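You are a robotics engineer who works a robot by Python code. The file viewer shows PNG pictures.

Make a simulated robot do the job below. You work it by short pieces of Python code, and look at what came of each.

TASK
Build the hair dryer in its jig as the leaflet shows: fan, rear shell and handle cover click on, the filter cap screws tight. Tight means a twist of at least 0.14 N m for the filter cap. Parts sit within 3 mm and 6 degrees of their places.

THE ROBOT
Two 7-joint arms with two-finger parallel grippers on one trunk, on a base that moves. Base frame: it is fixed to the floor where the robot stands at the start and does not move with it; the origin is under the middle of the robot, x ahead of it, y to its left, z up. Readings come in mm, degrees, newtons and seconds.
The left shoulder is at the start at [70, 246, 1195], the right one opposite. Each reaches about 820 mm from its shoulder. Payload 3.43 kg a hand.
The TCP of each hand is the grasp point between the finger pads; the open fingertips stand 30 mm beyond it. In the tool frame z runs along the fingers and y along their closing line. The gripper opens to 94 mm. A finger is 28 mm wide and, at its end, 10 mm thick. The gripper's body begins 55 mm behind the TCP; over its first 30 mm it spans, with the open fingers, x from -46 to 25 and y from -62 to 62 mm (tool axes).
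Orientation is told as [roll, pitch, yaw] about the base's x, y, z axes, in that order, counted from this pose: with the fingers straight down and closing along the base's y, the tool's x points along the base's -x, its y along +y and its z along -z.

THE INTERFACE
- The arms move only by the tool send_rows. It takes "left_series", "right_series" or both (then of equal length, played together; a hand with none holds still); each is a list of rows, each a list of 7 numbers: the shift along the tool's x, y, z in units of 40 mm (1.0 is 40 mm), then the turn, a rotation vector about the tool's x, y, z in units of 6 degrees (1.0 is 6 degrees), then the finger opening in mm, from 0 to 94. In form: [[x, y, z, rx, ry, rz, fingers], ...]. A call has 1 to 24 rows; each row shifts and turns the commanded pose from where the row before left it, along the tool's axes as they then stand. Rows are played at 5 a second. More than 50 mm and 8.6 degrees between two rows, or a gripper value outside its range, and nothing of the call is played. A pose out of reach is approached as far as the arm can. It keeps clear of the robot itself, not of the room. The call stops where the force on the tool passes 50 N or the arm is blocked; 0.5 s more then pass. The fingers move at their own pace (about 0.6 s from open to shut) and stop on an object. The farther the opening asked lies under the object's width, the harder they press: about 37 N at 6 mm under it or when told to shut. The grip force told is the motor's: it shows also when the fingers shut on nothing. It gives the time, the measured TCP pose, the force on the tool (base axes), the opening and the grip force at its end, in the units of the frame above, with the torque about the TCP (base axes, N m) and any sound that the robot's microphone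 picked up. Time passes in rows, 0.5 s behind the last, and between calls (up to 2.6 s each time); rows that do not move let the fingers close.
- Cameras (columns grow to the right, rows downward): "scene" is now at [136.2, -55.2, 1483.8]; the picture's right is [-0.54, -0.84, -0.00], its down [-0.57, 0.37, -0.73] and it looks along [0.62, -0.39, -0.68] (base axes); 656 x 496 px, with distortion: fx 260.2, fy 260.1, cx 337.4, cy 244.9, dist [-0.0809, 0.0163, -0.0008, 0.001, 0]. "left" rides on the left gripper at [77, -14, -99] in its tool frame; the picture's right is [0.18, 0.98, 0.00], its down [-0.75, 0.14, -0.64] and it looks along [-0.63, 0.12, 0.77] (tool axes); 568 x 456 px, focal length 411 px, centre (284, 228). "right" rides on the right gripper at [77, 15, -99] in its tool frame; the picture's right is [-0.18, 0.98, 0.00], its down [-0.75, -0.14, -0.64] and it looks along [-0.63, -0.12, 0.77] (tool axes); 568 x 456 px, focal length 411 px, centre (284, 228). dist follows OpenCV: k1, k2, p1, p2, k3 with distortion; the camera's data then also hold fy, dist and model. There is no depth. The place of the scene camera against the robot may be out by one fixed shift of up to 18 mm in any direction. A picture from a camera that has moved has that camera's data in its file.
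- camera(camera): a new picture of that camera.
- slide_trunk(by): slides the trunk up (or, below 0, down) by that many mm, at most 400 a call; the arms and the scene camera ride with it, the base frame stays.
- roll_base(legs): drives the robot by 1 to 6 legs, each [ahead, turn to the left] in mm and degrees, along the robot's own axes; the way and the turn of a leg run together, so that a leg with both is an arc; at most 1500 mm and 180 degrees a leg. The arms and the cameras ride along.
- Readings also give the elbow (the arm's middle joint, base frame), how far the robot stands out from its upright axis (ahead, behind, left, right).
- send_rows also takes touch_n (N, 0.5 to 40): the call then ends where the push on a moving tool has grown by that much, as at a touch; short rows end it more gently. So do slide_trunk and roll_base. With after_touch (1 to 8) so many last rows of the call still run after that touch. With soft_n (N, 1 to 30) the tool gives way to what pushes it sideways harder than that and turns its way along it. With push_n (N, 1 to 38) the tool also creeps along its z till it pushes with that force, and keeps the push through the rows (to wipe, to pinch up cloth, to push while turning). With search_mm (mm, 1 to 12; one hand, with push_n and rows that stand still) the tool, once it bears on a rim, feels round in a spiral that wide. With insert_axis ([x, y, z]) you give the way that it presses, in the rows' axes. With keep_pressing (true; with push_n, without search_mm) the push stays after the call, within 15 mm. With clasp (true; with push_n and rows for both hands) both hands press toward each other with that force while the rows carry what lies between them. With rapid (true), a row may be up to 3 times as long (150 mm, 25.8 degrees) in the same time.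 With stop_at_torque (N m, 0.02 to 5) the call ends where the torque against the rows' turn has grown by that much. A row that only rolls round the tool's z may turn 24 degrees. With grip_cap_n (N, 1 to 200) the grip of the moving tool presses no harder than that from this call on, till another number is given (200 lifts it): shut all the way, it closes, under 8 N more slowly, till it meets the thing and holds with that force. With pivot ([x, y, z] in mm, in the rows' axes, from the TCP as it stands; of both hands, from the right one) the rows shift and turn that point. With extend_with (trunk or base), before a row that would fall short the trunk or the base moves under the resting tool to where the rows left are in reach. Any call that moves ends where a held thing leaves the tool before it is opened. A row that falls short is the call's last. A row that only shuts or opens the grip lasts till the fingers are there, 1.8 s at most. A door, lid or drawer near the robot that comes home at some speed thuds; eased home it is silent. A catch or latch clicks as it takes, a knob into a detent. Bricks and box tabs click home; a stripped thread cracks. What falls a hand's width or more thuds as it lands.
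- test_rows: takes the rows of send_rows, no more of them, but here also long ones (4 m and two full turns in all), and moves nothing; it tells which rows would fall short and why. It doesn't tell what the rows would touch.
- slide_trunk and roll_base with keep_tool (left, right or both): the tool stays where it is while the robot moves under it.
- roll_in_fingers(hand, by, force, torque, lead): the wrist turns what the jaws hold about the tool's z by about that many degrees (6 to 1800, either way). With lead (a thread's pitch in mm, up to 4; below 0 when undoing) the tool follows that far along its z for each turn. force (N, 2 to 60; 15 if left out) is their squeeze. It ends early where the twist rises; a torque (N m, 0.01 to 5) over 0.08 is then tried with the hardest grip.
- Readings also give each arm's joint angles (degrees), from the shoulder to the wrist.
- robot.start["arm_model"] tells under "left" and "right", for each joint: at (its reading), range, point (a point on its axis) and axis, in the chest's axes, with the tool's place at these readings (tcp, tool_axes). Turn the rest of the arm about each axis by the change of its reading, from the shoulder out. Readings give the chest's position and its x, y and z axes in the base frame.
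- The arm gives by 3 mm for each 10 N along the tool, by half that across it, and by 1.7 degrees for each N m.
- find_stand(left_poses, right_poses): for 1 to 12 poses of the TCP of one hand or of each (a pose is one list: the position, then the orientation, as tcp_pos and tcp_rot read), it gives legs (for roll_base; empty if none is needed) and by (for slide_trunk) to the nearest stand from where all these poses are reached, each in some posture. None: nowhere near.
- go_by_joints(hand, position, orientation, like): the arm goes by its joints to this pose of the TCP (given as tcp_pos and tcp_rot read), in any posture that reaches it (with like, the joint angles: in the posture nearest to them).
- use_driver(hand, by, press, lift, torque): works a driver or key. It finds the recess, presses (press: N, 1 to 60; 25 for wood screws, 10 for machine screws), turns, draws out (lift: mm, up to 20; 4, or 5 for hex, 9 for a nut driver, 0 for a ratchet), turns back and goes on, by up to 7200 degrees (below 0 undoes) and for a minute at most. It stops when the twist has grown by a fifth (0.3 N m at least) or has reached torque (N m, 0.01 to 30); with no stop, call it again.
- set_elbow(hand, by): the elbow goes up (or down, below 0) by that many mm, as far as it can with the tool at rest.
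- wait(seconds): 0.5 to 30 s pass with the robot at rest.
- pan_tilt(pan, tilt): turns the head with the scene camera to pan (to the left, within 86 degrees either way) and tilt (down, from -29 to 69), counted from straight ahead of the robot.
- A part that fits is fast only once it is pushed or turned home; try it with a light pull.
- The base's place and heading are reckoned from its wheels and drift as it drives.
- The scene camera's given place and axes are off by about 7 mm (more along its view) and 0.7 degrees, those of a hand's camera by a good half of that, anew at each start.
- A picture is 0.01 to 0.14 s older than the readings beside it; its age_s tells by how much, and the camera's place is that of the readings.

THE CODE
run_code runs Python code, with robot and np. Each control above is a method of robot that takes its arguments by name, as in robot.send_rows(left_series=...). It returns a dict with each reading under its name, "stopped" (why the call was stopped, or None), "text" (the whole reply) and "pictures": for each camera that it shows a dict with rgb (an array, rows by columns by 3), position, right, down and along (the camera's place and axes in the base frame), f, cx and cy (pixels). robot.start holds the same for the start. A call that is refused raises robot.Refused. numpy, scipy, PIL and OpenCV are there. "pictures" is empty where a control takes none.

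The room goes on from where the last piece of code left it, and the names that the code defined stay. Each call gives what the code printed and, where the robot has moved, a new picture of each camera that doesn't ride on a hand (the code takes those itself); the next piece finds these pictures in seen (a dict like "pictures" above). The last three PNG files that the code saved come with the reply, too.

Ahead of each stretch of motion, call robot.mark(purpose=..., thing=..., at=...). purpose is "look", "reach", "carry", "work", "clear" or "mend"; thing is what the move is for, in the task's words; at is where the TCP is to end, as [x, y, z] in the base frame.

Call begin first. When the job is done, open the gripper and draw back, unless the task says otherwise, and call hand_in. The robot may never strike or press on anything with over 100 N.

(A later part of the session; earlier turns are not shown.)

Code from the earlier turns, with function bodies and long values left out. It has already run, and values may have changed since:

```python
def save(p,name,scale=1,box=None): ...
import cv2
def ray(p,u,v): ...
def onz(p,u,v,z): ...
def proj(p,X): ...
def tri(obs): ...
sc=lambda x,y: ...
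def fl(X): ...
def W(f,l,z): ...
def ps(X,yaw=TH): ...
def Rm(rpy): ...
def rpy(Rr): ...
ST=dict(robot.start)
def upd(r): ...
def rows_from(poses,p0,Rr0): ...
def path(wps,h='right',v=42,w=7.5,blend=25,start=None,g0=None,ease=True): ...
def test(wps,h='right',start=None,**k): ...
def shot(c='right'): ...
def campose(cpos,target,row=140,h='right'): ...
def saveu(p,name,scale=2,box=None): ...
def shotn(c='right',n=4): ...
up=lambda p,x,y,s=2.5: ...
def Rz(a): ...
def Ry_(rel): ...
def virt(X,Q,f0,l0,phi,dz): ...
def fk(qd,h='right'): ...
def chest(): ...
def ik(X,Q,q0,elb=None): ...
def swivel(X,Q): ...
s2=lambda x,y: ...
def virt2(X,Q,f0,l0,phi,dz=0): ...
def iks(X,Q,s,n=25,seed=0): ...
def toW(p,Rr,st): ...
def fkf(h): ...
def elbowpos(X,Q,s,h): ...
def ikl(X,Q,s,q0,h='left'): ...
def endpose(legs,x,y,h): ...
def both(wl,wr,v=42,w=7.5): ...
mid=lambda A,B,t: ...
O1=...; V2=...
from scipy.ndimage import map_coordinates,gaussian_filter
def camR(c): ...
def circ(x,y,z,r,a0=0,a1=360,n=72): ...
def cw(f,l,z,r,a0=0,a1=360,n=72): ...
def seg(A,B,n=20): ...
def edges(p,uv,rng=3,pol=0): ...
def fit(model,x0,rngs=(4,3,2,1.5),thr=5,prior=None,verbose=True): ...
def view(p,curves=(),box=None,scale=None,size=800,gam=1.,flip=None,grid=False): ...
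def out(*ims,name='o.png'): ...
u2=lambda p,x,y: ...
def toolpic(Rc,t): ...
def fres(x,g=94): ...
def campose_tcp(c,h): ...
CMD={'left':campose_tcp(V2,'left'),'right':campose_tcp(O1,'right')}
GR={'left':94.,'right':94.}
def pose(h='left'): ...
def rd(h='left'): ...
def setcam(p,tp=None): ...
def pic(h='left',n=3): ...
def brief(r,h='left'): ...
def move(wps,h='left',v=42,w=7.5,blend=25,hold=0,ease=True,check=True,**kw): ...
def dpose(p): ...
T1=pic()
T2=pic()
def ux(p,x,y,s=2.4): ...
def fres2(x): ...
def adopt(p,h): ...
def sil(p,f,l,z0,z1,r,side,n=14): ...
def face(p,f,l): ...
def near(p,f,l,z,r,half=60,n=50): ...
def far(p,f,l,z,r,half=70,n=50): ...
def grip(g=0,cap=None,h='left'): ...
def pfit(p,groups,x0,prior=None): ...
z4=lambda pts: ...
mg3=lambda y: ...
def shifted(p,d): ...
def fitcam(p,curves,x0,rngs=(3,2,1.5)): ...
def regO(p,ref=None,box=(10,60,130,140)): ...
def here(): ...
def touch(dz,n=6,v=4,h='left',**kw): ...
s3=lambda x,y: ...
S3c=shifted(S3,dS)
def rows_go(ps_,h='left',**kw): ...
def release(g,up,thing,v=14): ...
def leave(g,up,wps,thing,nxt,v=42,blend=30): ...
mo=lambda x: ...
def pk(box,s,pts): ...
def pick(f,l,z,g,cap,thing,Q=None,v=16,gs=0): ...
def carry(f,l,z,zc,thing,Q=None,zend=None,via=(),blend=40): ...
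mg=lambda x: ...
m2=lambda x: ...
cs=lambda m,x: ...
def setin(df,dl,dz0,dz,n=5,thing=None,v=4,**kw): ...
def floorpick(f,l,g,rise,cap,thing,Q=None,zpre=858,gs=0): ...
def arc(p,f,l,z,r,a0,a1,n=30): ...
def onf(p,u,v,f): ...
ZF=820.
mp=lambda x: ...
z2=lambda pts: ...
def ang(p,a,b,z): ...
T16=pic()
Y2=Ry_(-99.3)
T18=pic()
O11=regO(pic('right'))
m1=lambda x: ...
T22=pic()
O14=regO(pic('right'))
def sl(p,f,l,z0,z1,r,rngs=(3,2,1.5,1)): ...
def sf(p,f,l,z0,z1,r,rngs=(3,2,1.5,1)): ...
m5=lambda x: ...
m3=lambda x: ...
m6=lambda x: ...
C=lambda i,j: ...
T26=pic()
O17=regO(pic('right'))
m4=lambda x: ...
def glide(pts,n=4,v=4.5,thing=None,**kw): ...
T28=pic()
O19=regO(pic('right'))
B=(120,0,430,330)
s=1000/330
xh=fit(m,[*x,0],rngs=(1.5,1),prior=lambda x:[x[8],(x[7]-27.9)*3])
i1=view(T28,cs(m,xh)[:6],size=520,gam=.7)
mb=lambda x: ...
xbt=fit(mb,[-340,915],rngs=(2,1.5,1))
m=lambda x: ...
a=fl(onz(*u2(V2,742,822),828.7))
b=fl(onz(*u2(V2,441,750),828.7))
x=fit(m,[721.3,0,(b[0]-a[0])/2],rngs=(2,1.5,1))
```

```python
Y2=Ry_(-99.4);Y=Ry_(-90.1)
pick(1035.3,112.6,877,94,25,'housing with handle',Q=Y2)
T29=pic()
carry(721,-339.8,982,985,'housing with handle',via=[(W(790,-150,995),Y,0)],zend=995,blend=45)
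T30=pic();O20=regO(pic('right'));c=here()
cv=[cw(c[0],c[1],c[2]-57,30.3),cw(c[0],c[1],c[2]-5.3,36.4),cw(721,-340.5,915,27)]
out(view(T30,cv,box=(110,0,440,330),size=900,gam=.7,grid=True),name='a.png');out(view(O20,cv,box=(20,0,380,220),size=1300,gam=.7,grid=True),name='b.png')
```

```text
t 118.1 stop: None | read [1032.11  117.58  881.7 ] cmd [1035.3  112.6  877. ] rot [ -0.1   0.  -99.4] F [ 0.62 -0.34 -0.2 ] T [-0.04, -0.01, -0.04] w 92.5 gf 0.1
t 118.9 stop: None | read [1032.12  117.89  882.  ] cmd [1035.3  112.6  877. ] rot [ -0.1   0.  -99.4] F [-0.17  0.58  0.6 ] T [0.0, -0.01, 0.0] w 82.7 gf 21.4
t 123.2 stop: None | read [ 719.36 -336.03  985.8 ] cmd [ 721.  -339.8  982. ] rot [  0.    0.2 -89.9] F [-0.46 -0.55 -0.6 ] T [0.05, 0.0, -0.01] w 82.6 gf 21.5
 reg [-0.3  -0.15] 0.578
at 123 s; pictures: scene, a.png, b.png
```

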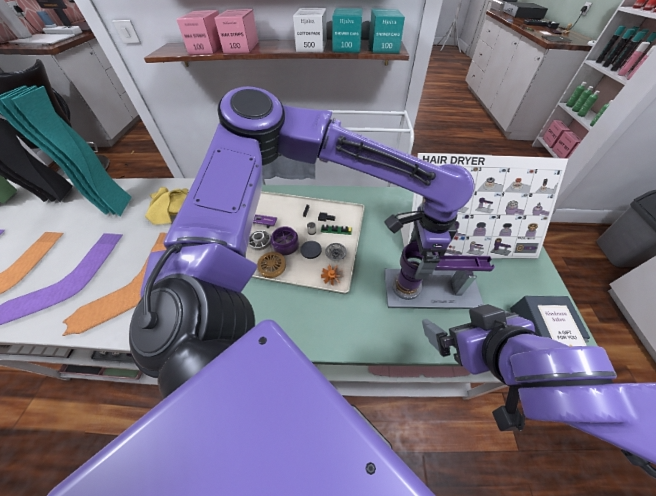

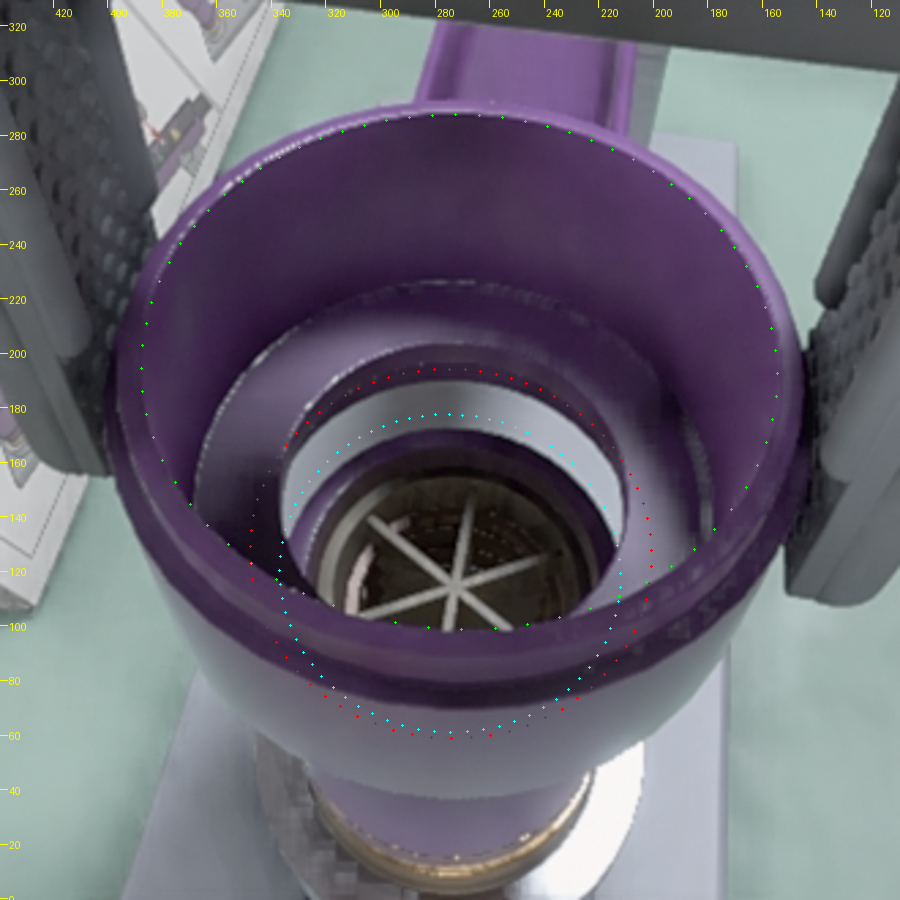

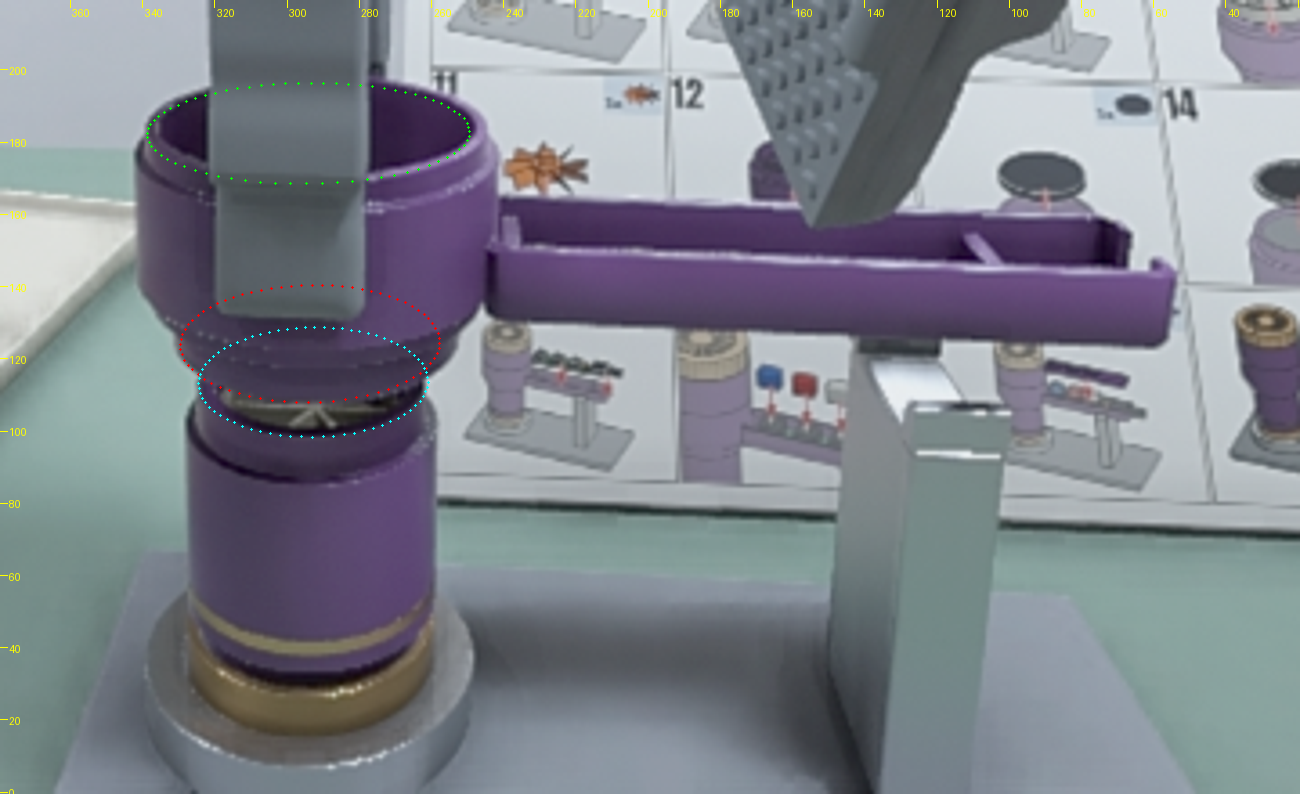

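```python
def regO(p,ref=None,box=(30,5,160,92)):
    ref=O1 if ref is None else ref
    g=lambda a:cv2.cvtColor(a['rgb'],cv2.COLOR_RGB2GRAY)[box[1]:box[3],box[0]:box[2]].astype(np.float32)
    hp=lambda a:a-gaussian_filter(a,3)
    M=np.eye(2,3,dtype=np.float32);cc,M=cv2.findTransformECC(hp(g(ref)),hp(g(p)),M,cv2.MOTION_TRANSLATION)
    p['cx']=ref['cx']+M[0,2];p['cy']=ref['cy']+M[1,2];print(' reg',M[:,2],round(cc,3));return p
regO(O20)
a0=sl(O20,721,-340,880,902,30.2);a1=sl(O20,721,-342.5,948,966,42)
m1=lambda x:[(T30,far(T30,x[0],x[1],c[2]-57,27.9,55))]
x1=fit(m1,[721,-340.5],rngs=(3,2,1))
m2=lambda x:[(T30,far(T30,x[0],x[1],915,27,55))]
x2=fit(m2,[721,-338],rngs=(3,2,1))
m3=lambda x:[(T30,cw(x[0],x[1],x[2],36.5))]
x3=fit(m3,[721,-340,c[2]-5.3],rngs=(2,1.5,1))
b0=sf(T30,721,-338.5,865,880,30.2)
B=(110,0,440,330);s=900/330
print('handle edges',[fl(onz(T30,u,v,c[2]-27)) for u,v in pk(B,s,[(415,100),(439,22),(630,133),(637,45)])])
print('post edge',[fl(onz(T30,u,v,z)) for (u,v),z in zip(pk(B,s,[(653,130),(669,50)]),(880,925))])
out(view(T30,cs(m1,x1)+cs(m2,x2)+cs(m3,x3),size=600,gam=.7),view(T30,box=(180,270,310,330),scale=6,gam=.7,grid=True))
```

```text
reg [-0.09  0.05] 0.995
sil z 880 902 l,r [-340.14   29.75]
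sil z 948 966 l,r [-342.58   41.99]
fit [ 720.87 -339.85] n 50 med|e| 0.09
fit [ 720.25 -337.76] n 50 med|e| 0.09
fit [ 720.84 -339.62  977.12] n 61 med|e| 0.15
code29:4: RuntimeWarning: invalid value encountered in sqrt
  q=c-d*r*s+t*r*np.sqrt(1-s*s);return seg(q+[0,0,z0],q+[0,0,z1],n)
sil z 865 880 f,r [-1244144.05 -1201987.47]
handle edges [array([ 738.24, -401.96,  955.  ]), array([ 737.97, -423.43,  955.  ]), array([ 702.18, -400.47,  955.  ]), array([ 702.51, -423.43,  955.  ])]
post edge [array([ 691.47, -485.91,  880.  ]), array([ 693.69, -461.75,  925.  ])]
at 123 s; pictures: o.png
```

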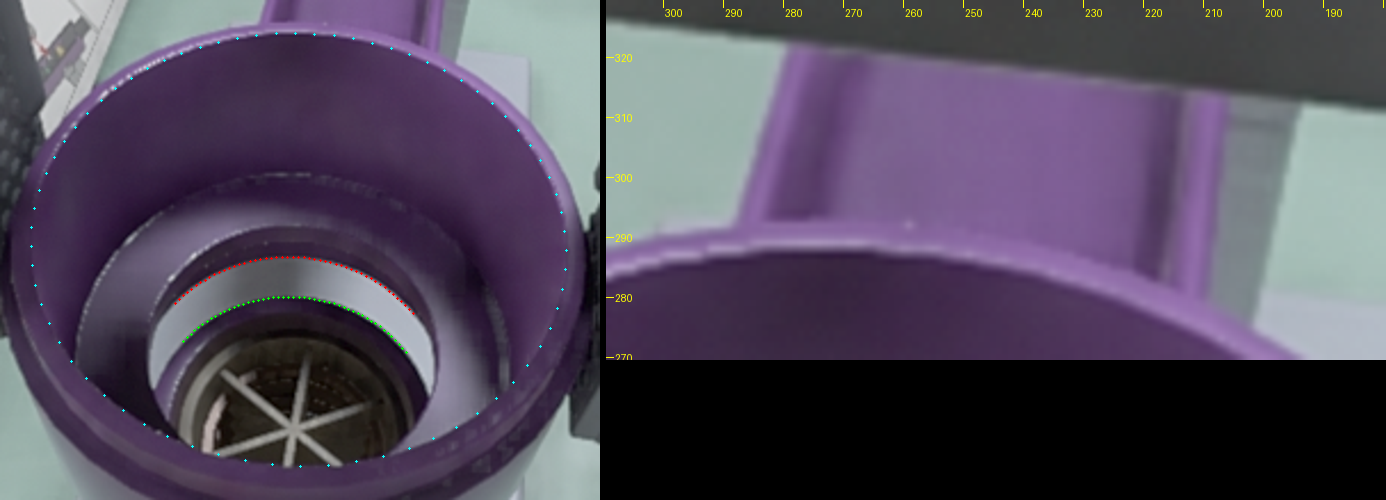

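```python
def glide(pts,n=4,v=4.5,thing=None,Qn=None,**kw):
    q,Q=CMD['left'];Q=Q if Qn is None else Qn;g=GR['left'];ps_=[];a=q
    for d in pts:
        b=q+W(*d);k=max(1,int(np.ceil(np.linalg.norm(b-a)/v)));ps_+=[(a+(b-a)*(i+1)/k,Q,g) for i in range(k)];a=b
    if thing: robot.mark(purpose='carry',thing=thing,at=a.tolist())
    r=rows_go(ps_,touch_n=n,**kw)
    if r['stopped']:
        z=CMD['left'][0][2];PZ=np.array([p[0] for p in ps_])[::-1]
        CMD['left']=(np.array([np.interp(z,PZ[:,2],PZ[:,0]),np.interp(z,PZ[:,2],PZ[:,1]),z]),Q)
    print(' at',here());return r
Y=Ry_(-90)
glide([(-.6,2,-2),(-.6,2,-4),(-.6,2,-26)],n=6,v=3.5,thing='housing with handle',Qn=Y)
T31=pic();O21=regO(pic('right'))
out(view(T31,box=(110,0,440,330),size=500,gam=.7),view(O21,box=(20,0,380,220),size=1000,gam=.7))
```

```text
t 125.8 stop: stopped in row 9 (left hand): the force on the tool changed by as much as was asked; the commanded pose now lies on the row's line, as far along as the tool got | read [ 719.91 -332.95  963.9 ] cmd [ 722.41 -336.95  959.6 ] rot [ -0.1  -0.1 -89.7] F [ 0.51 -0.68 -0.2 ] T [0.01, -0.01, 0.07] w 82.6 gf 21.4
   > stopped in row 9 (left hand): the force on the tool changed by as much as was asked; the commanded pose now lies on the row's line, as far along as the tool got
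 at [ 720.4 -337.8  959.6]
 reg [-0.25  0.21] 0.99
at 126 s; pictures: scene, o.png
```

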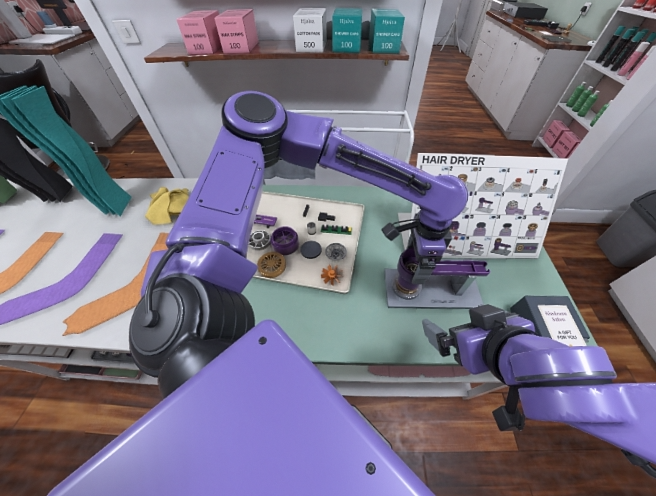

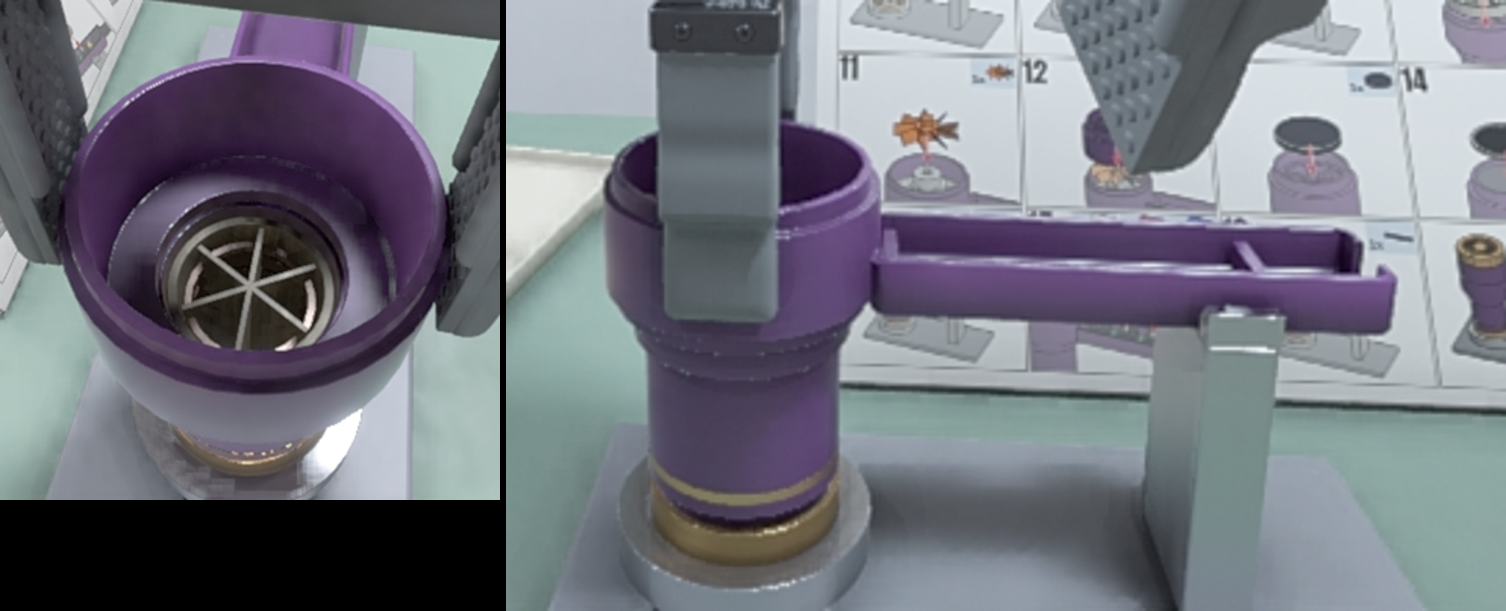

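```python
Y2=Ry_(-99.3)
leave(93,50,[(W(850,20,985),Y2,46),(W(875.1,103.1,950),Y2,46),(W(875.1,103.1,905),Y2,46)],'housing with handle','stator')
T32=pic();O22=regO(pic('right'))
m=lambda x:[(T32,cw(x[0],x[1],x[2],17.7)),(T32,near(T32,x[0],x[1],x[3],35,70))]
x=fit(m,[875.1,103.1,850.3,838.5],rngs=(4,3,2,1));xs=x
out(view(T32,cs(m,x),box=(150,20,400,250),size=700,gam=1,grid=True),view(O22,box=(20,0,380,220),size=800,gam=.7))
```

```text
t 126.3 stop: None | read [ 720.03 -333.01  963.6 ] cmd [ 720.4 -337.8  959.6] rot [ -0.1   0.  -89.7] F [ 0.03 -0.1   0.9 ] T [0.0, 0.04, -0.02] w 93.3 gf 0.1
t 129.9 stop: None | read [872.21 107.76 912.4 ] cmd [875.1 103.1 905. ] rot [ -0.1  -0.1 -98.8] F [-0.26 -0.18  0.  ] T [-0.02, -0.02, -0.04] w 46.5 gf 0.1
 reg [-0.32 -0.14] 0.988
fit [875.49 101.88 847.03 835.29] n 120 med|e| 0.10
at 130 s; pictures: scene, o.png
```

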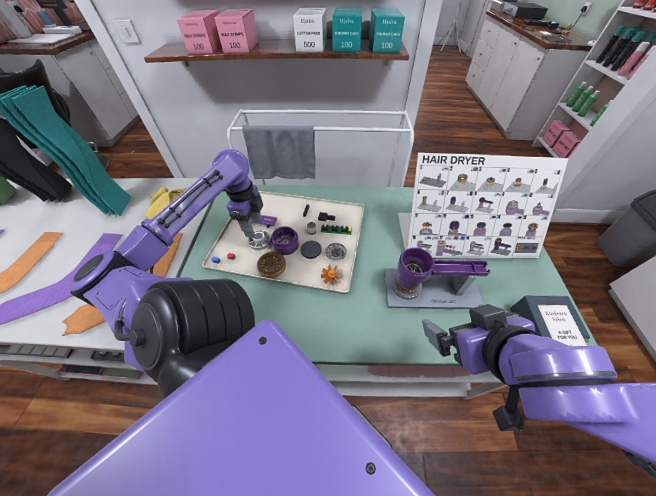

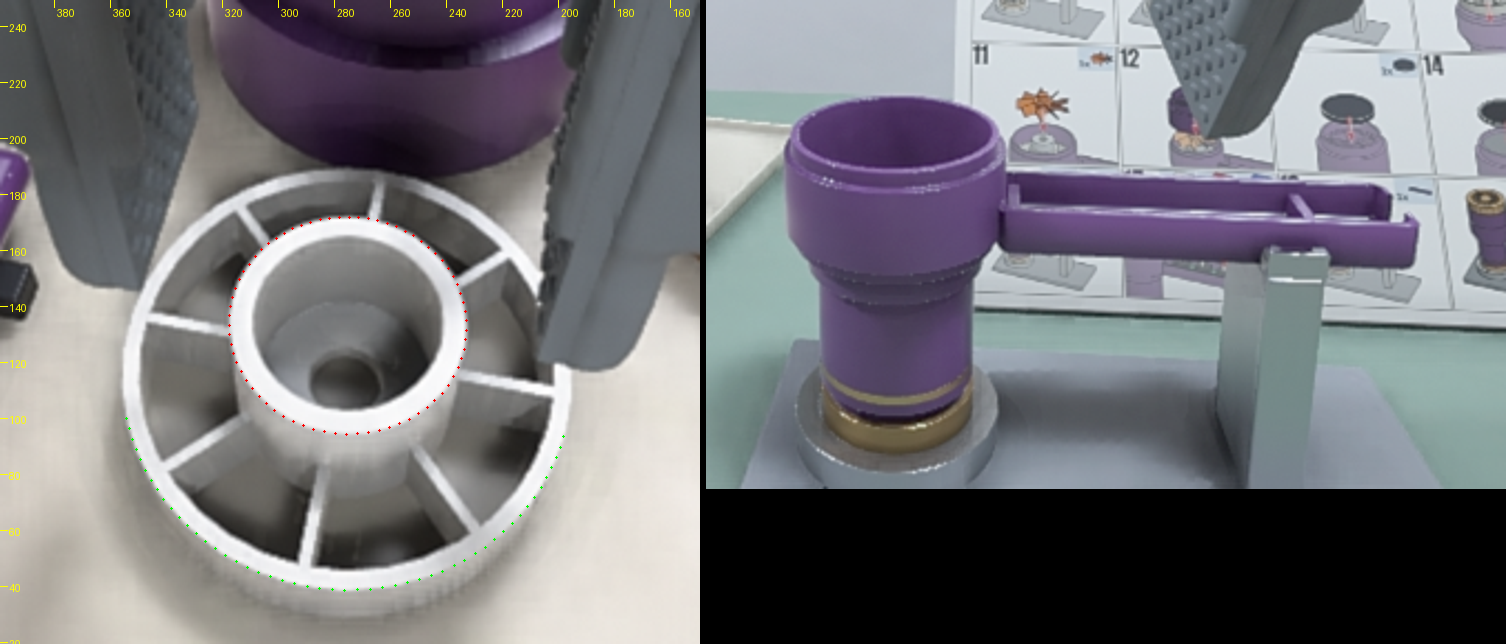

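```python
def anchor(d): q,Q=CMD['left'];CMD['left']=(q+W(*d),Q);print('anchored',here())
anchor([-.3,1.2,3.1])
pick(875.2,103.1,870.7,44,15,'stator',Q=Y2)
T33=pic()
carry(720.6,-338.5,1016,950,'stator',via=[(W(790,-150,1022),Y,0)],zend=1030,blend=35)
T34=pic();O23=regO(pic('right'));c=here()
a0=sl(O23,721,-340.5,928,946,42);a1=sl(O23,c[0],c[1]-1.5,c[2]-48,c[2]-35,35.2)
cv=[cw(c[0],c[1],c[2]-32.2,35),cw(c[0],c[1],c[2]-20.4,17.7),cw(720.6,-338.5,956,39)]
out(view(T34,cv,box=(130,0,420,290),size=750,gam=1),view(O23,cv,box=(230,90,360,230),size=750,gam=.8))
```

```text
anchored [874.8 104.3 908.1]
t 131.1 stop: None | read [872.15 105.86 874.  ] cmd [875.2 103.1 870.7] rot [ -0.3   0.4 -99.4] F [0.22 1.   0.4 ] T [0.03, 0.02, 0.0] w 44.6 gf 0.0
t 132.1 stop: None | read [872.6 106.1 874.3] cmd [875.2 103.1 870.7] rot [ -0.2   0.3 -99.1] F [-0.96  0.76  0.4 ] T [-0.01, -0.01, 0.03] w 35.1 gf 13.8
t 135.7 stop: None | read [ 720.53 -336.1  1017.3 ] cmd [ 720.6 -338.5 1016. ] rot [ -0.1   0.1 -89.7] F [-0.49 -1.5  -0.1 ] T [0.0, -0.01, 0.01] w 35.1 gf 13.8
 reg [-0.67 -0.25] 0.986
sil z 928 946 l,r [-339.98   41.84]
sil z 968.0 981.0 l,r [8307.98 8684.15]
at 136 s; pictures: scene, o.png
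```

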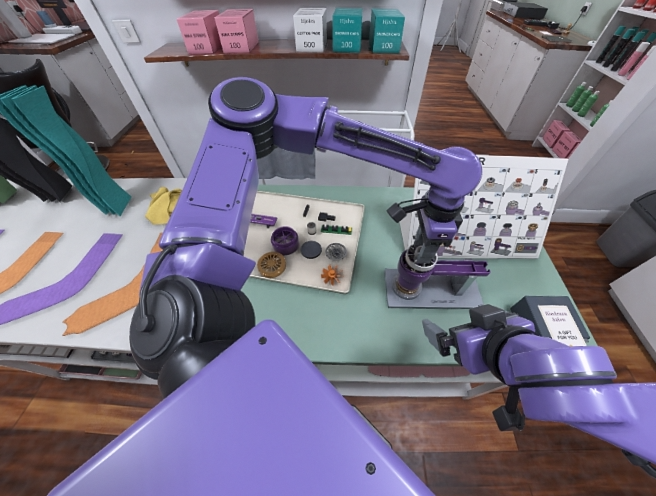

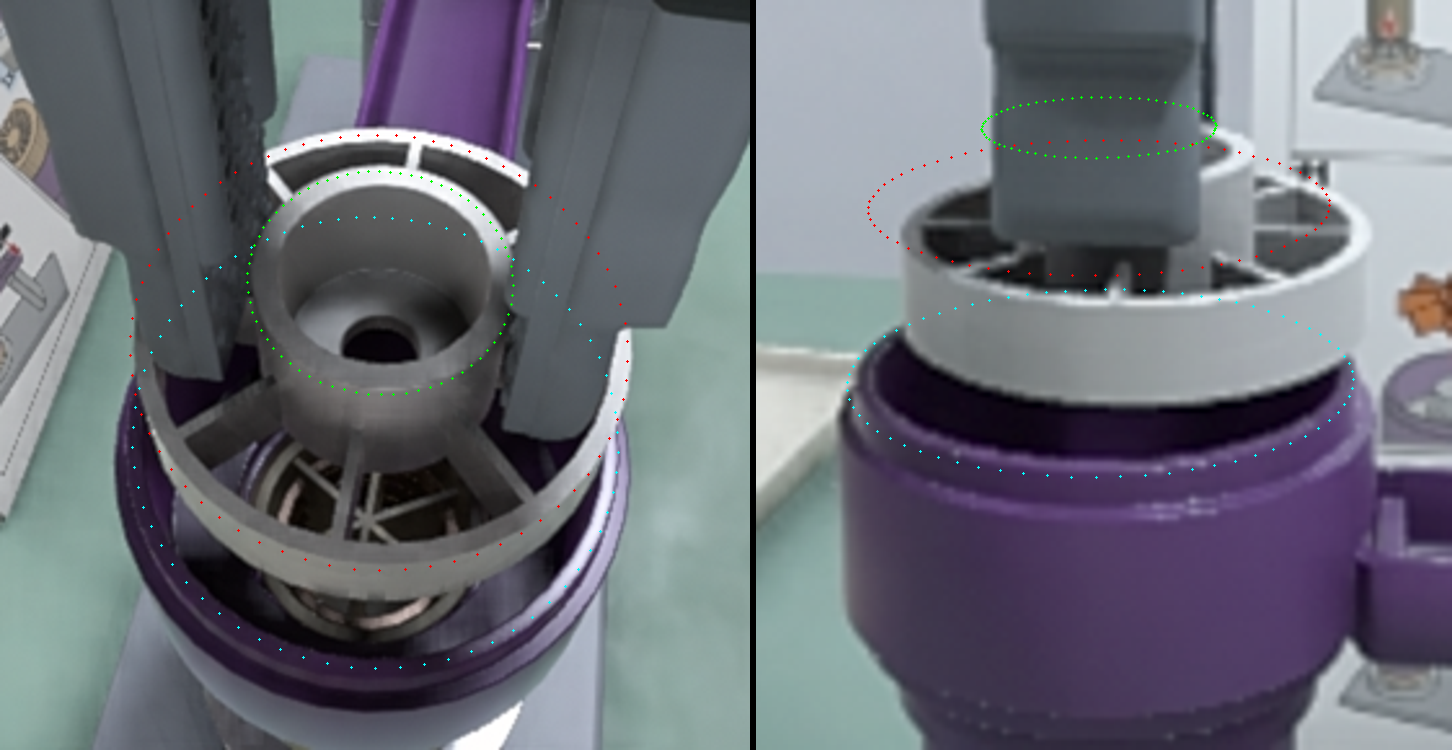

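```python
def finger(p,c,w,rngs=(6,4,2,1.5)):
    fi=c[0]-(w+1.3)/2
    m=lambda x:[(p,seg(W(fi-8.3,x[0]-9,x[1]),W(fi-8.3,x[0]+9,x[1]),16)),(p,seg(W(fi-9,x[0]+14,x[1]+18),W(fi-9,x[0]+14,x[1]+40),14))]
    x=fit(m,[c[1],c[2]-30],rngs=rngs,verbose=False);d=x-[c[1],c[2]-30];print('finger - cmd (l,z)',d);return d,cs(m,x)
for p,t,w in((O11,T18,37.2),(O14,T22,43.6),(O17,T26,58.5),(O20,T30,82.6),(O21,T31,82.6),(O23,T34,35.1)): d,cf=finger(p,fl(t['cmd'][0]),w)
B=(230,90,360,230);s=750/140
x=pfit(O23,[(lambda x:cw(c[0],x[0],x[1],x[2],n=720),pk(B,s,[(901-756,238),(1372-756,238),(1135-756,307),(960-756,283),(1310-756,286)])),(lambda x:cw(c[0],x[0],x[3],x[2],n=720),pk(B,s,[(1135-756,404),(960-756,376),(1310-756,378)]))],[-345,980,35.5,965])
m=lambda x:[(O23,arc(O23,c[0],x[0],x[1],x[2],95,135,12)),(O23,arc(O23,c[0],x[0],x[1],x[2],-135,-95,12)),(O23,near(O23,c[0],x[0],x[3],x[2],75))]
x=fit(m,x,rngs=(1.5,1));xs=x
m2=lambda y:[(T34,near(T34,y[0],y[1],y[2],xs[2],60)),(T34,far(T34,y[0],y[1],y[2]+xs[1]-xs[3],xs[2],25,20))]
y=fit(m2,[c[0],c[1]-3.5,c[2]-49.5],rngs=(3,2,1))
m3=lambda y:[(T34,arc(T34,y[0],y[1],y[2],42,-100,-30)),(T34,arc(T34,y[0],y[1],y[2],42,30,100))]
y3=fit(m3,[720.6,-338,952],rngs=(3,2,1))
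out(view(O23,cs(m,x)+cf,size=600),view(T34,cs(m2,y)+cs(m3,y3),size=600))
```

```text
finger - cmd (l,z) [1.22 0.29]
finger - cmd (l,z) [ 1.03 -1.  ]
finger - cmd (l,z) [0.68 0.22]
finger - cmd (l,z) [-0.01  1.79]
finger - cmd (l,z) [0.68 2.86]
finger - cmd (l,z) [-2.06 -0.58]
pfit [-344.23  979.61   35.79  965.61] [-0.1  0.2  0.1  0.2 -0.4  0.   0.1 -0.2]
fit [-343.83  978.95   35.55  965.39] n 65 med|e| 0.14
fit [ 720.43 -340.04  969.59] n 67 med|e| 0.13
fit [ 721.12 -337.3   950.11] n 56 med|e| 0.10
at 136 s; pictures: o.png
```

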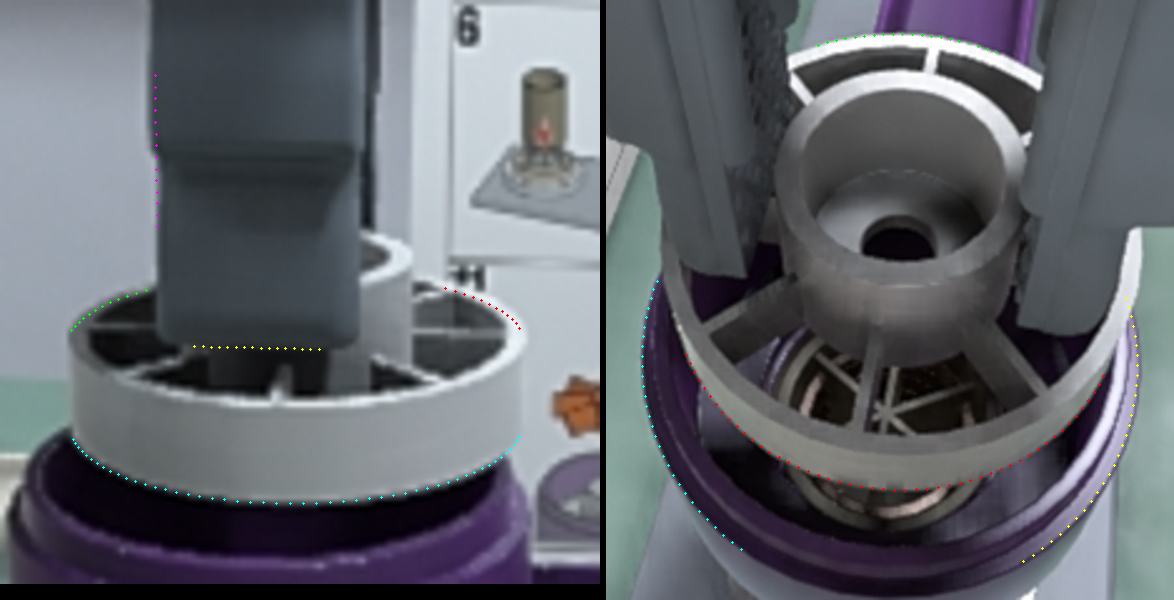

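```python
anchor([0,-2,-.5])
glide([(.5,3.7,-2),(.5,3.7,-5),(.5,3.7,-52)],n=5,v=4,thing='stator')
T35=pic();O24=regO(pic('right'));d,cf=finger(O24,here(),35.1)
out(view(T35,box=(130,0,420,290),size=600,gam=.8),view(O24,cf,box=(230,90,360,230),size=600,gam=.8))
```

```text
anchored [ 720.6 -340.5 1015.5]
t 139.3 stop: stopped in row 15 (left hand): the force on the tool changed by as much as was asked; the commanded pose now lies on the row's line, as far along as the tool got | read [ 719.88 -331.81  973.5 ] cmd [ 722.38 -335.81  969.2 ] rot [ -0.1   0.  -89.7] F [ 0.06 -0.19  1.4 ] T [-0.06, -0.03, -0.02] w 35.1 gf 13.4
   > stopped in row 15 (left hand): the force on the tool changed by as much as was asked; the commanded pose now lies on the row's line, as far along as the tool got
 at [ 721.1 -336.8  969.2]
 reg [-0.18  0.36] 0.982
finger - cmd (l,z) [1.73 6.72]
at 139 s; pictures: scene, o.png
```

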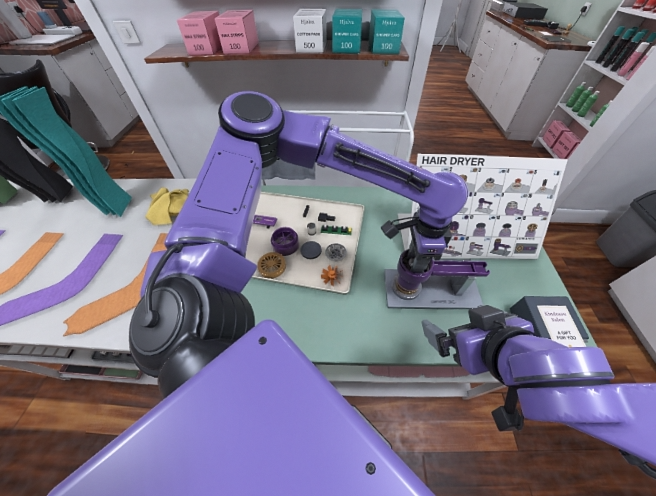

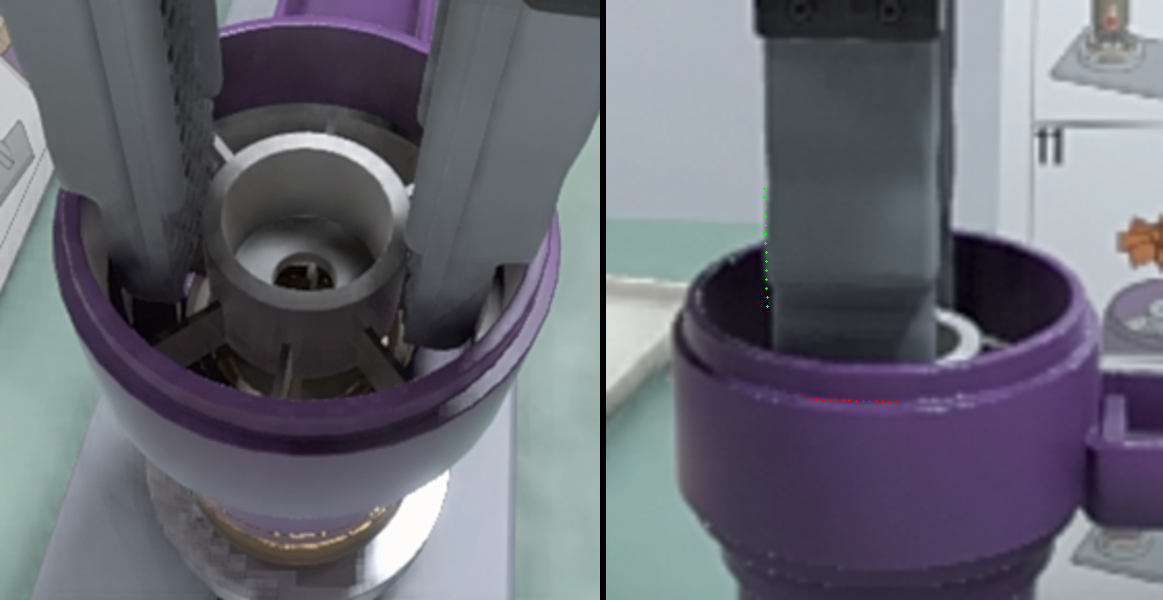

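```python
B=(120,0,430,330);s=1000/330
x=pfit(T28,[(lambda x:cw(xh[0],xh[1],x[0],36.4,n=720),pk(B,s,[(425,521),(300,565),(215,735)]))],[835])
M=np.array([919.5,-60.])
X,e=tri([(T16,*pk((170,30,380,240),700/210,[(473,32)])[0]),ux(T1,300,963)]);print('shaft tip',fl(X),e)
q=CMD['left'][0]
release(39.5,60,'stator')
robot.mark(purpose='reach',thing='motor',at=W(*M,915).tolist())
move([(q+[0,0,20],Y,39.5),(q+[0,0,45],Y,39.5),(W(800,-230,1010),Y2,39.5),(W(*M,960),Y2,39.5),(W(*M,920),Y2,39.5)],blend=30)
T36=pic();O25=regO(pic('right'))
out(view(T36,box=(190,60,370,220),size=700,gam=1,grid=True),view(O25,box=(230,90,360,230),size=600,gam=.8))
```

```text
pfit [835.85] [-0.2 -0.1  0.9]
shaft tip [919.35 -59.67 868.27] [0.8, 0.8]
t 139.8 stop: None | read [ 720.01 -331.87  973.3 ] cmd [ 721.1 -336.8  969.2] rot [ -0.1   0.1 -89.7] F [-0.71 -0.42 -0.5 ] T [-0.01, 0.0, 0.0] w 39.3 gf 0.1
t 142.8 stop: None | read [917.44 -54.79 925.1 ] cmd [919.5 -60.  920. ] rot [ -0.1   0.3 -99. ] F [ 0.82 -1.01 -0.6 ] T [-0.02, 0.03, 0.04] w 39.3 gf 0.0
 reg [-0.07 -0.05] 0.994
at 143 s; pictures: scene, o.png
```

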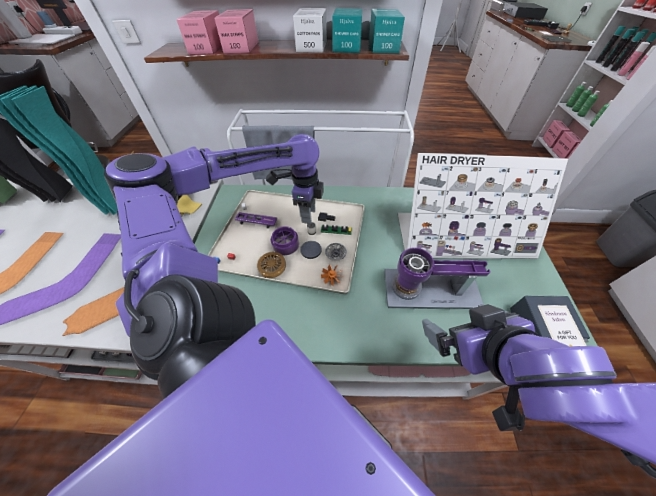

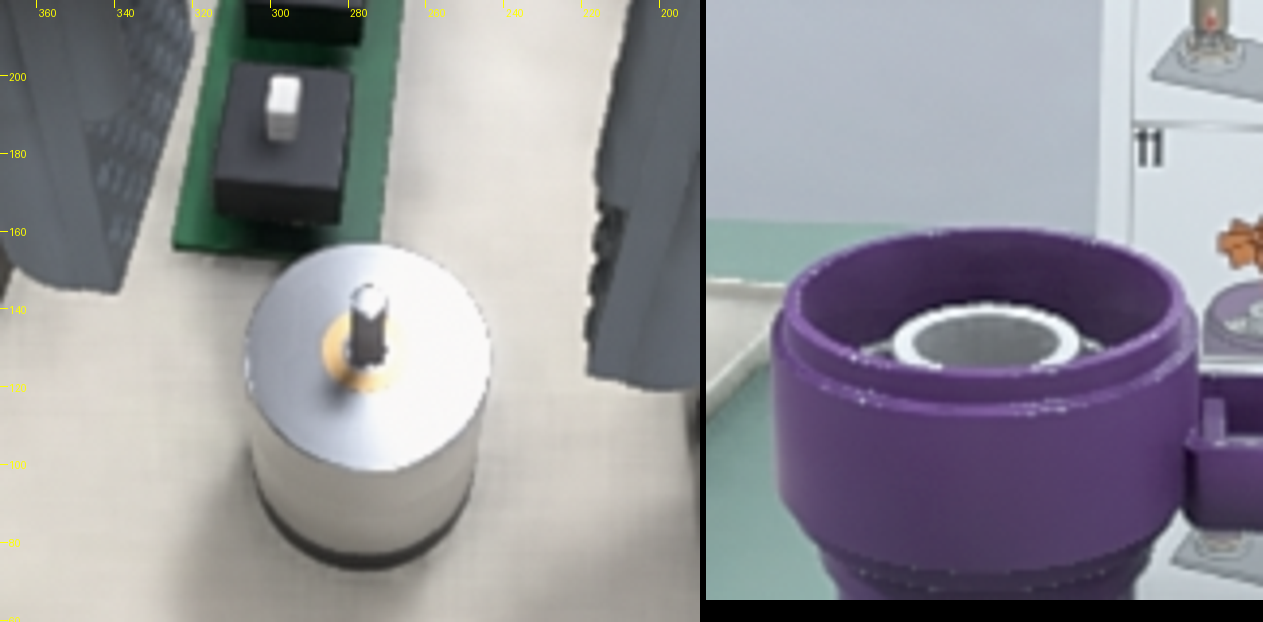

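```python
B=(190,60,370,220);s=700/180
x=pfit(T36,[(C(2,3),pk(B,s,[(370,244),(245,360),(491,355),(365,473)])),(C(None,3),pk(B,s,[(362,570),(285,535),(440,535)]))],[919.5,-60,852,14])
m=lambda x:[(T36,cw(x[0],x[1],x[2],x[3])),(T36,near(T36,x[0],x[1],ZF,x[3],50)),]
xm=fit(m,x,rngs=(1.5,1))
print('shaft tip',[fl(onz(T36,*pk(B,s,[(369,299)])[0],z)) for z in(864,868)])
B=(150,20,400,250);s=700/250
x=pfit(T32,[(lambda x:cw(x[0],x[1],x[2],18.1,n=720),pk(B,s,[(348,217),(229,325),(467,328),(348,434)])),(C(2,3),pk(B,s,[(348,236),(252,322),(444,325),(348,410)])),(C(4,3),pk(B,s,[(345,303),(290,320),(405,325)]))],[875.5,101,845,14.4,822])
mo=lambda x:[(O25,far(O25,721,x[0],x[1],18.1,100))]
xo=fit(mo,[-340,947],rngs=(3,2,1))
out(view(T36,cs(m,xm),size=400),view(O25,cs(mo,xo),size=400))
```

```text
pfit [919.65 -64.14 849.71  14.1 ] [-0.2  0.3 -0.2 -0.2 -0.5  0.1  0.7]
fit [919.76 -63.53 851.23  13.94] n 107 med|e| 0.16
shaft tip [array([919.67, -63.35, 864.  ]), array([919.72, -61.21, 868.  ])]
pfit [875.46 100.09 843.58  14.58 821.18] [ 0.  -0.  -0.1  0.   0.1 -0.1 -0.1  0.1  0.2 -0.2 -0. ]
fit [-339.68  947.21] n 50 med|e| 0.09
at 143 s; pictures: o.png
```

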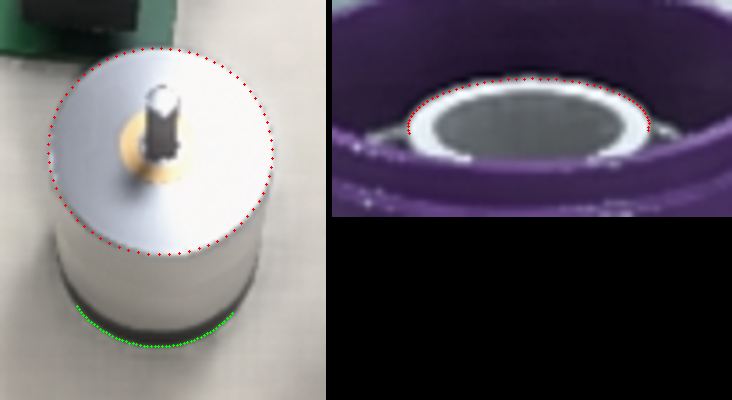

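```python
pick(919.7,-63.7,874,36,15,'motor',Q=Y2)
T37=pic()
carry(721,-337.5,1009,930,'motor',via=[(W(790,-240,1030),Y,0)],zend=1032,blend=30)
T38=pic();O26=regO(pic('right'));c=here();d,cf=finger(O26,c,ST['left_gripper_width'])
a1=sl(O26,c[0],c[1]-1,c[2]-49,c[2]-36,14)
cv=[cw(c[0],c[1],c[2]-54,14),cw(c[0],c[1],c[2]-23.5,14),cw(721,-339,947.2,18.1)]
out(view(T38,cv,box=(190,40,360,230),size=750,gam=1),view(O26,cv,box=(250,130,340,215),size=650,gam=.8))
```

```text
t 144.3 stop: None | read [917.91 -57.78 879.9 ] cmd [919.7 -63.7 874. ] rot [ -0.2   0.3 -98.9] F [ 0.35 -0.83 -0.7 ] T [0.01, 0.02, 0.01] w 37.2 gf 0.0
t 145.3 stop: None | read [917.85 -57.59 879.7 ] cmd [919.7 -63.7 874. ] rot [ -0.2   0.3 -98.9] F [-0.18  0.26 -0.6 ] T [0.03, 0.05, 0.02] w 27.1 gf 13.3
t 148.3 stop: None | read [ 719.78 -332.15 1013.8 ] cmd [ 721.  -337.5 1009. ] rot [ -0.2   0.2 -89.9] F [-0.17  0.58 -1.1 ] T [0.0, 0.0, 0.0] w 27.1 gf 13.3
 reg [-0.59 -0.24] 0.987
finger - cmd (l,z) [ 0.73 -3.85]
sil z 960.0 973.0 l,r [-337.36   14.12]
at 148 s; pictures: scene, o.png
```

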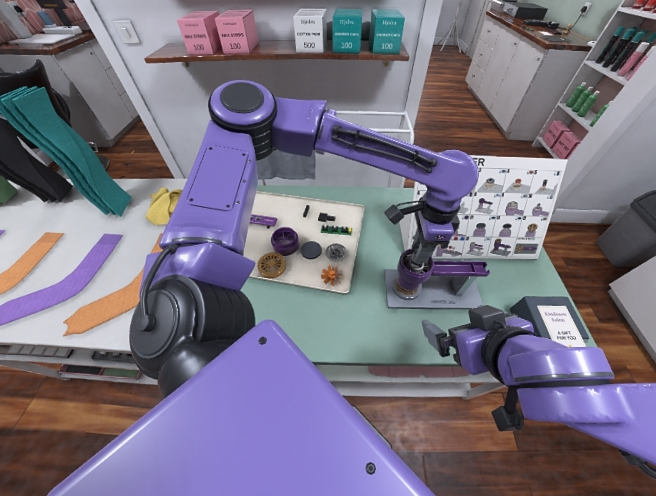

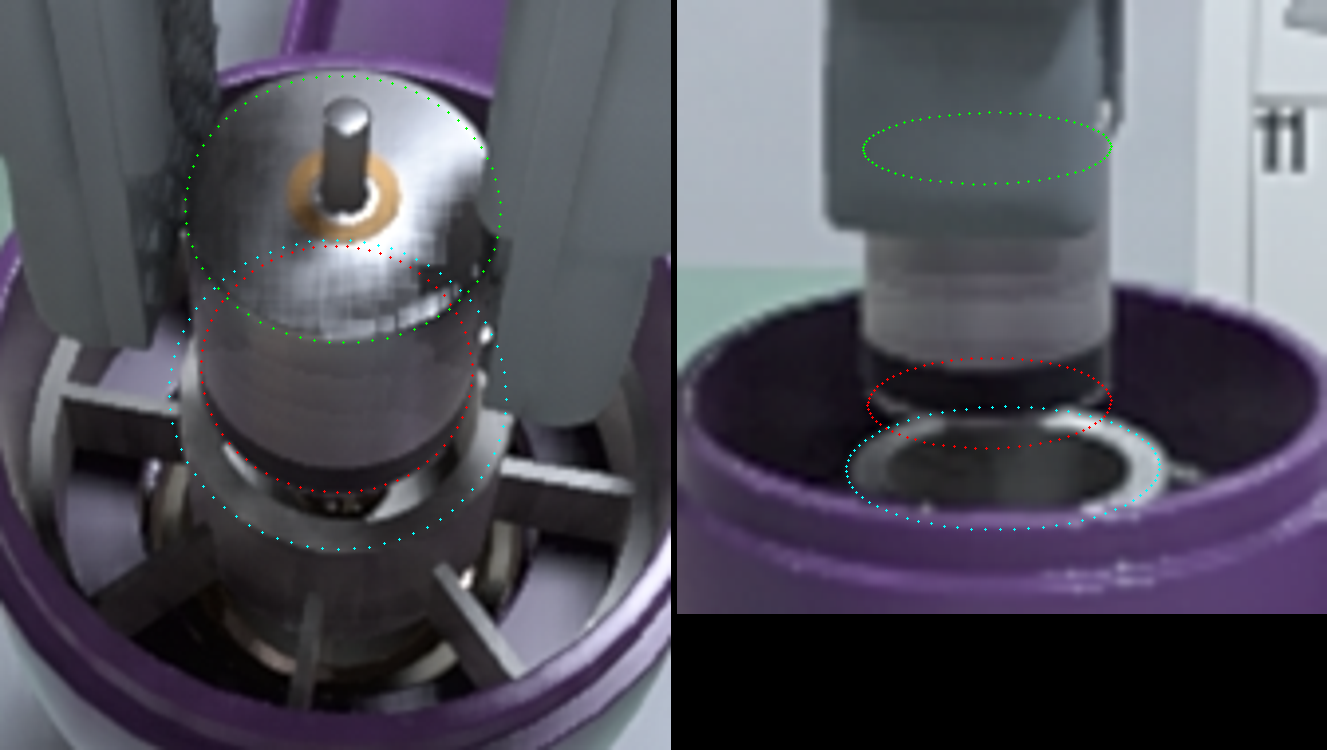

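```python
m1=lambda x:[(T38,near(T38,x[0],x[1],c[2]-53.5,14,80))]
x1=fit(m1,[721,-338],rngs=(2,1.5,1))
m2=lambda x:[(T38,near(T38,x[0],x[1],945,18.1,85)),(T38,near(T38,x[0],x[1],945,14.55,60))]
x2=fit(m2,[720.2,-340],rngs=(2,1.5,1))
xo=fit(lambda x:[(O26,arc(O26,721,x[0],x[1],18.1,70,130,15)),(O26,arc(O26,721,x[0],x[1],18.1,-130,-70,15))],[-339.7,947.2],rngs=(2,1))
i0=view(T38,cs(m1,x1)+cs(m2,x2),size=500)
df=x2[0]-x1[0];dl=xo[0]-a1[0]-.15;print(df,dl,x2[1]-x1[1])
if abs(df)<1.6 and abs(dl+2.3)<.6:
    glide([(df,dl,-2),(df,dl,-5),(df,dl,-38)],n=5,v=3.5,thing='motor')
    T39=pic();O27=regO(pic('right'))
    out(i0,view(T39,box=(190,40,360,230),size=500,gam=.8),view(O27,box=(250,130,340,215),size=500,gam=.8))
else: out(i0)
```

```text
fit [ 721.23 -337.27] n 36 med|e| 0.19
fit [ 720.22 -339.5 ] n 81 med|e| 0.20
fit [-339.67  947.2 ] n 29 med|e| 0.07
-1.0050140952816946 -2.4593536815703714 -2.2315229403496915
t 151.2 stop: stopped in row 12 (left hand): the force on the tool changed by as much as was asked; the commanded pose now lies on the row's line, as far along as the tool got | read [ 719.2  -336.18  982.2 ] cmd [ 721.7  -340.18  977.9 ] rot [ -0.2   0.2 -90. ] F [-0.93 -0.38  1.  ] T [-0.04, 0.03, -0.03] w 27.1 gf 13.1
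   > stopped in row 12 (left hand): the force on the tool changed by as much as was asked; the commanded pose now lies on the row's line, as far along as the tool got
 at [ 719.99 -339.96  977.9 ]
 reg [-0.16  0.37] 0.982
at 151 s; pictures: scene, o.png
```

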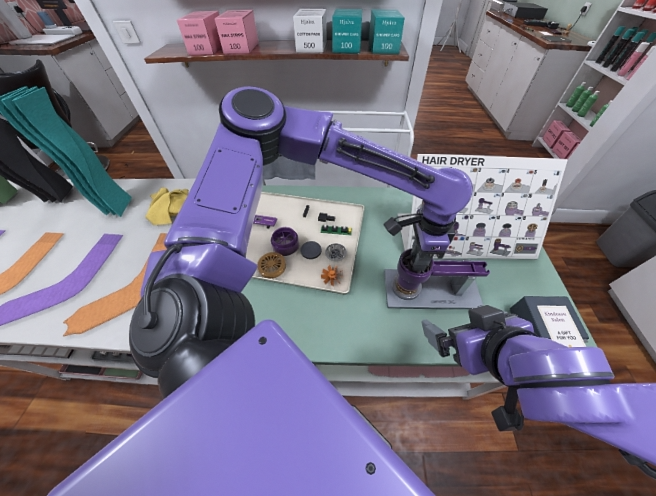

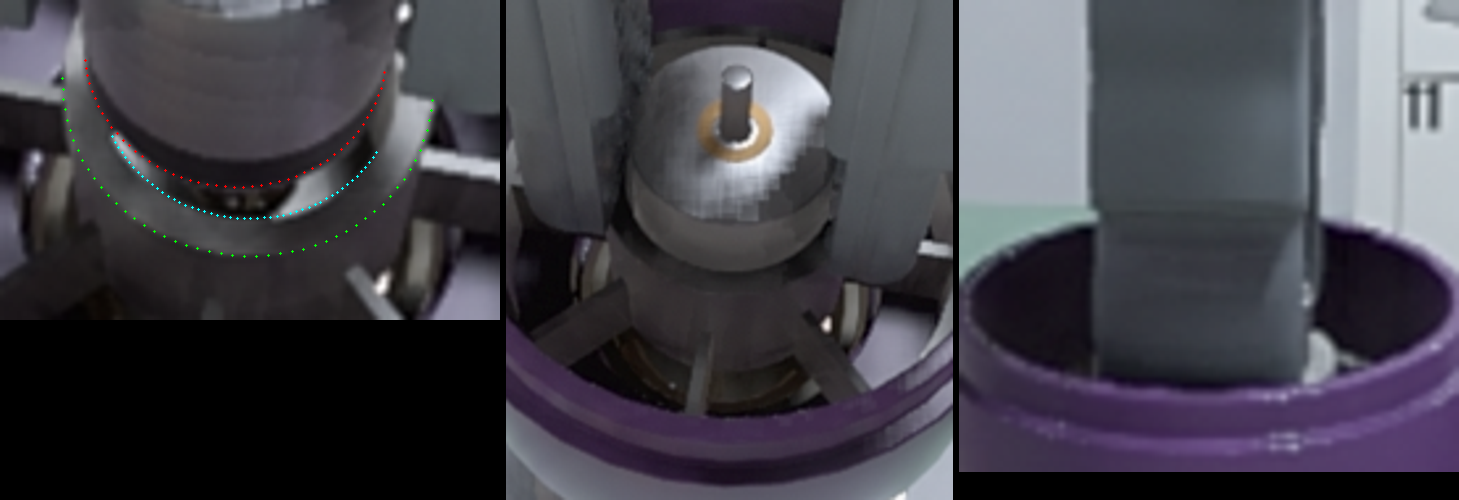

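```python
X,e=tri([ux(T1,867,875),(O1,493.5,73)]);print(fl(X),e)
Fn=fl(onz(*ux(T1,867,875),846));print(Fn)
leave(34,50,[(W(Fn[0],Fn[1],990),Y2,30),(W(Fn[0],Fn[1],903),Y2,30)],'motor','fan')
T40=pic();O28=regO(pic('right'))
out(view(T40,box=(190,40,370,220),size=750,gam=.9,grid=True),view(O28,box=(250,130,340,215),size=600,gam=.8,grid=True))
```

```text
[ 755.58 -132.4   842.8 ] [1.0, 1.0]
[ 755.32 -130.26  846.  ]
t 152.1 stop: None | read [ 719.25 -335.64  981.7 ] cmd [ 719.99 -339.96  977.9 ] rot [ -0.2   0.2 -89.9] F [0.45 0.24 1.2 ] T [0.0, 0.03, -0.03] w 33.6 gf 0.1
t 155.2 stop: None | read [ 753.06 -127.26  908.6 ] cmd [ 755.32 -130.26  903.  ] rot [  0.    0.3 -99.2] F [ 0.4 -0.3  0.6] T [-0.02, -0.04, 0.03] w 30.4 gf 0.1
 reg [-0.21  0.01] 0.994
at 155 s; pictures: scene, o.png
```

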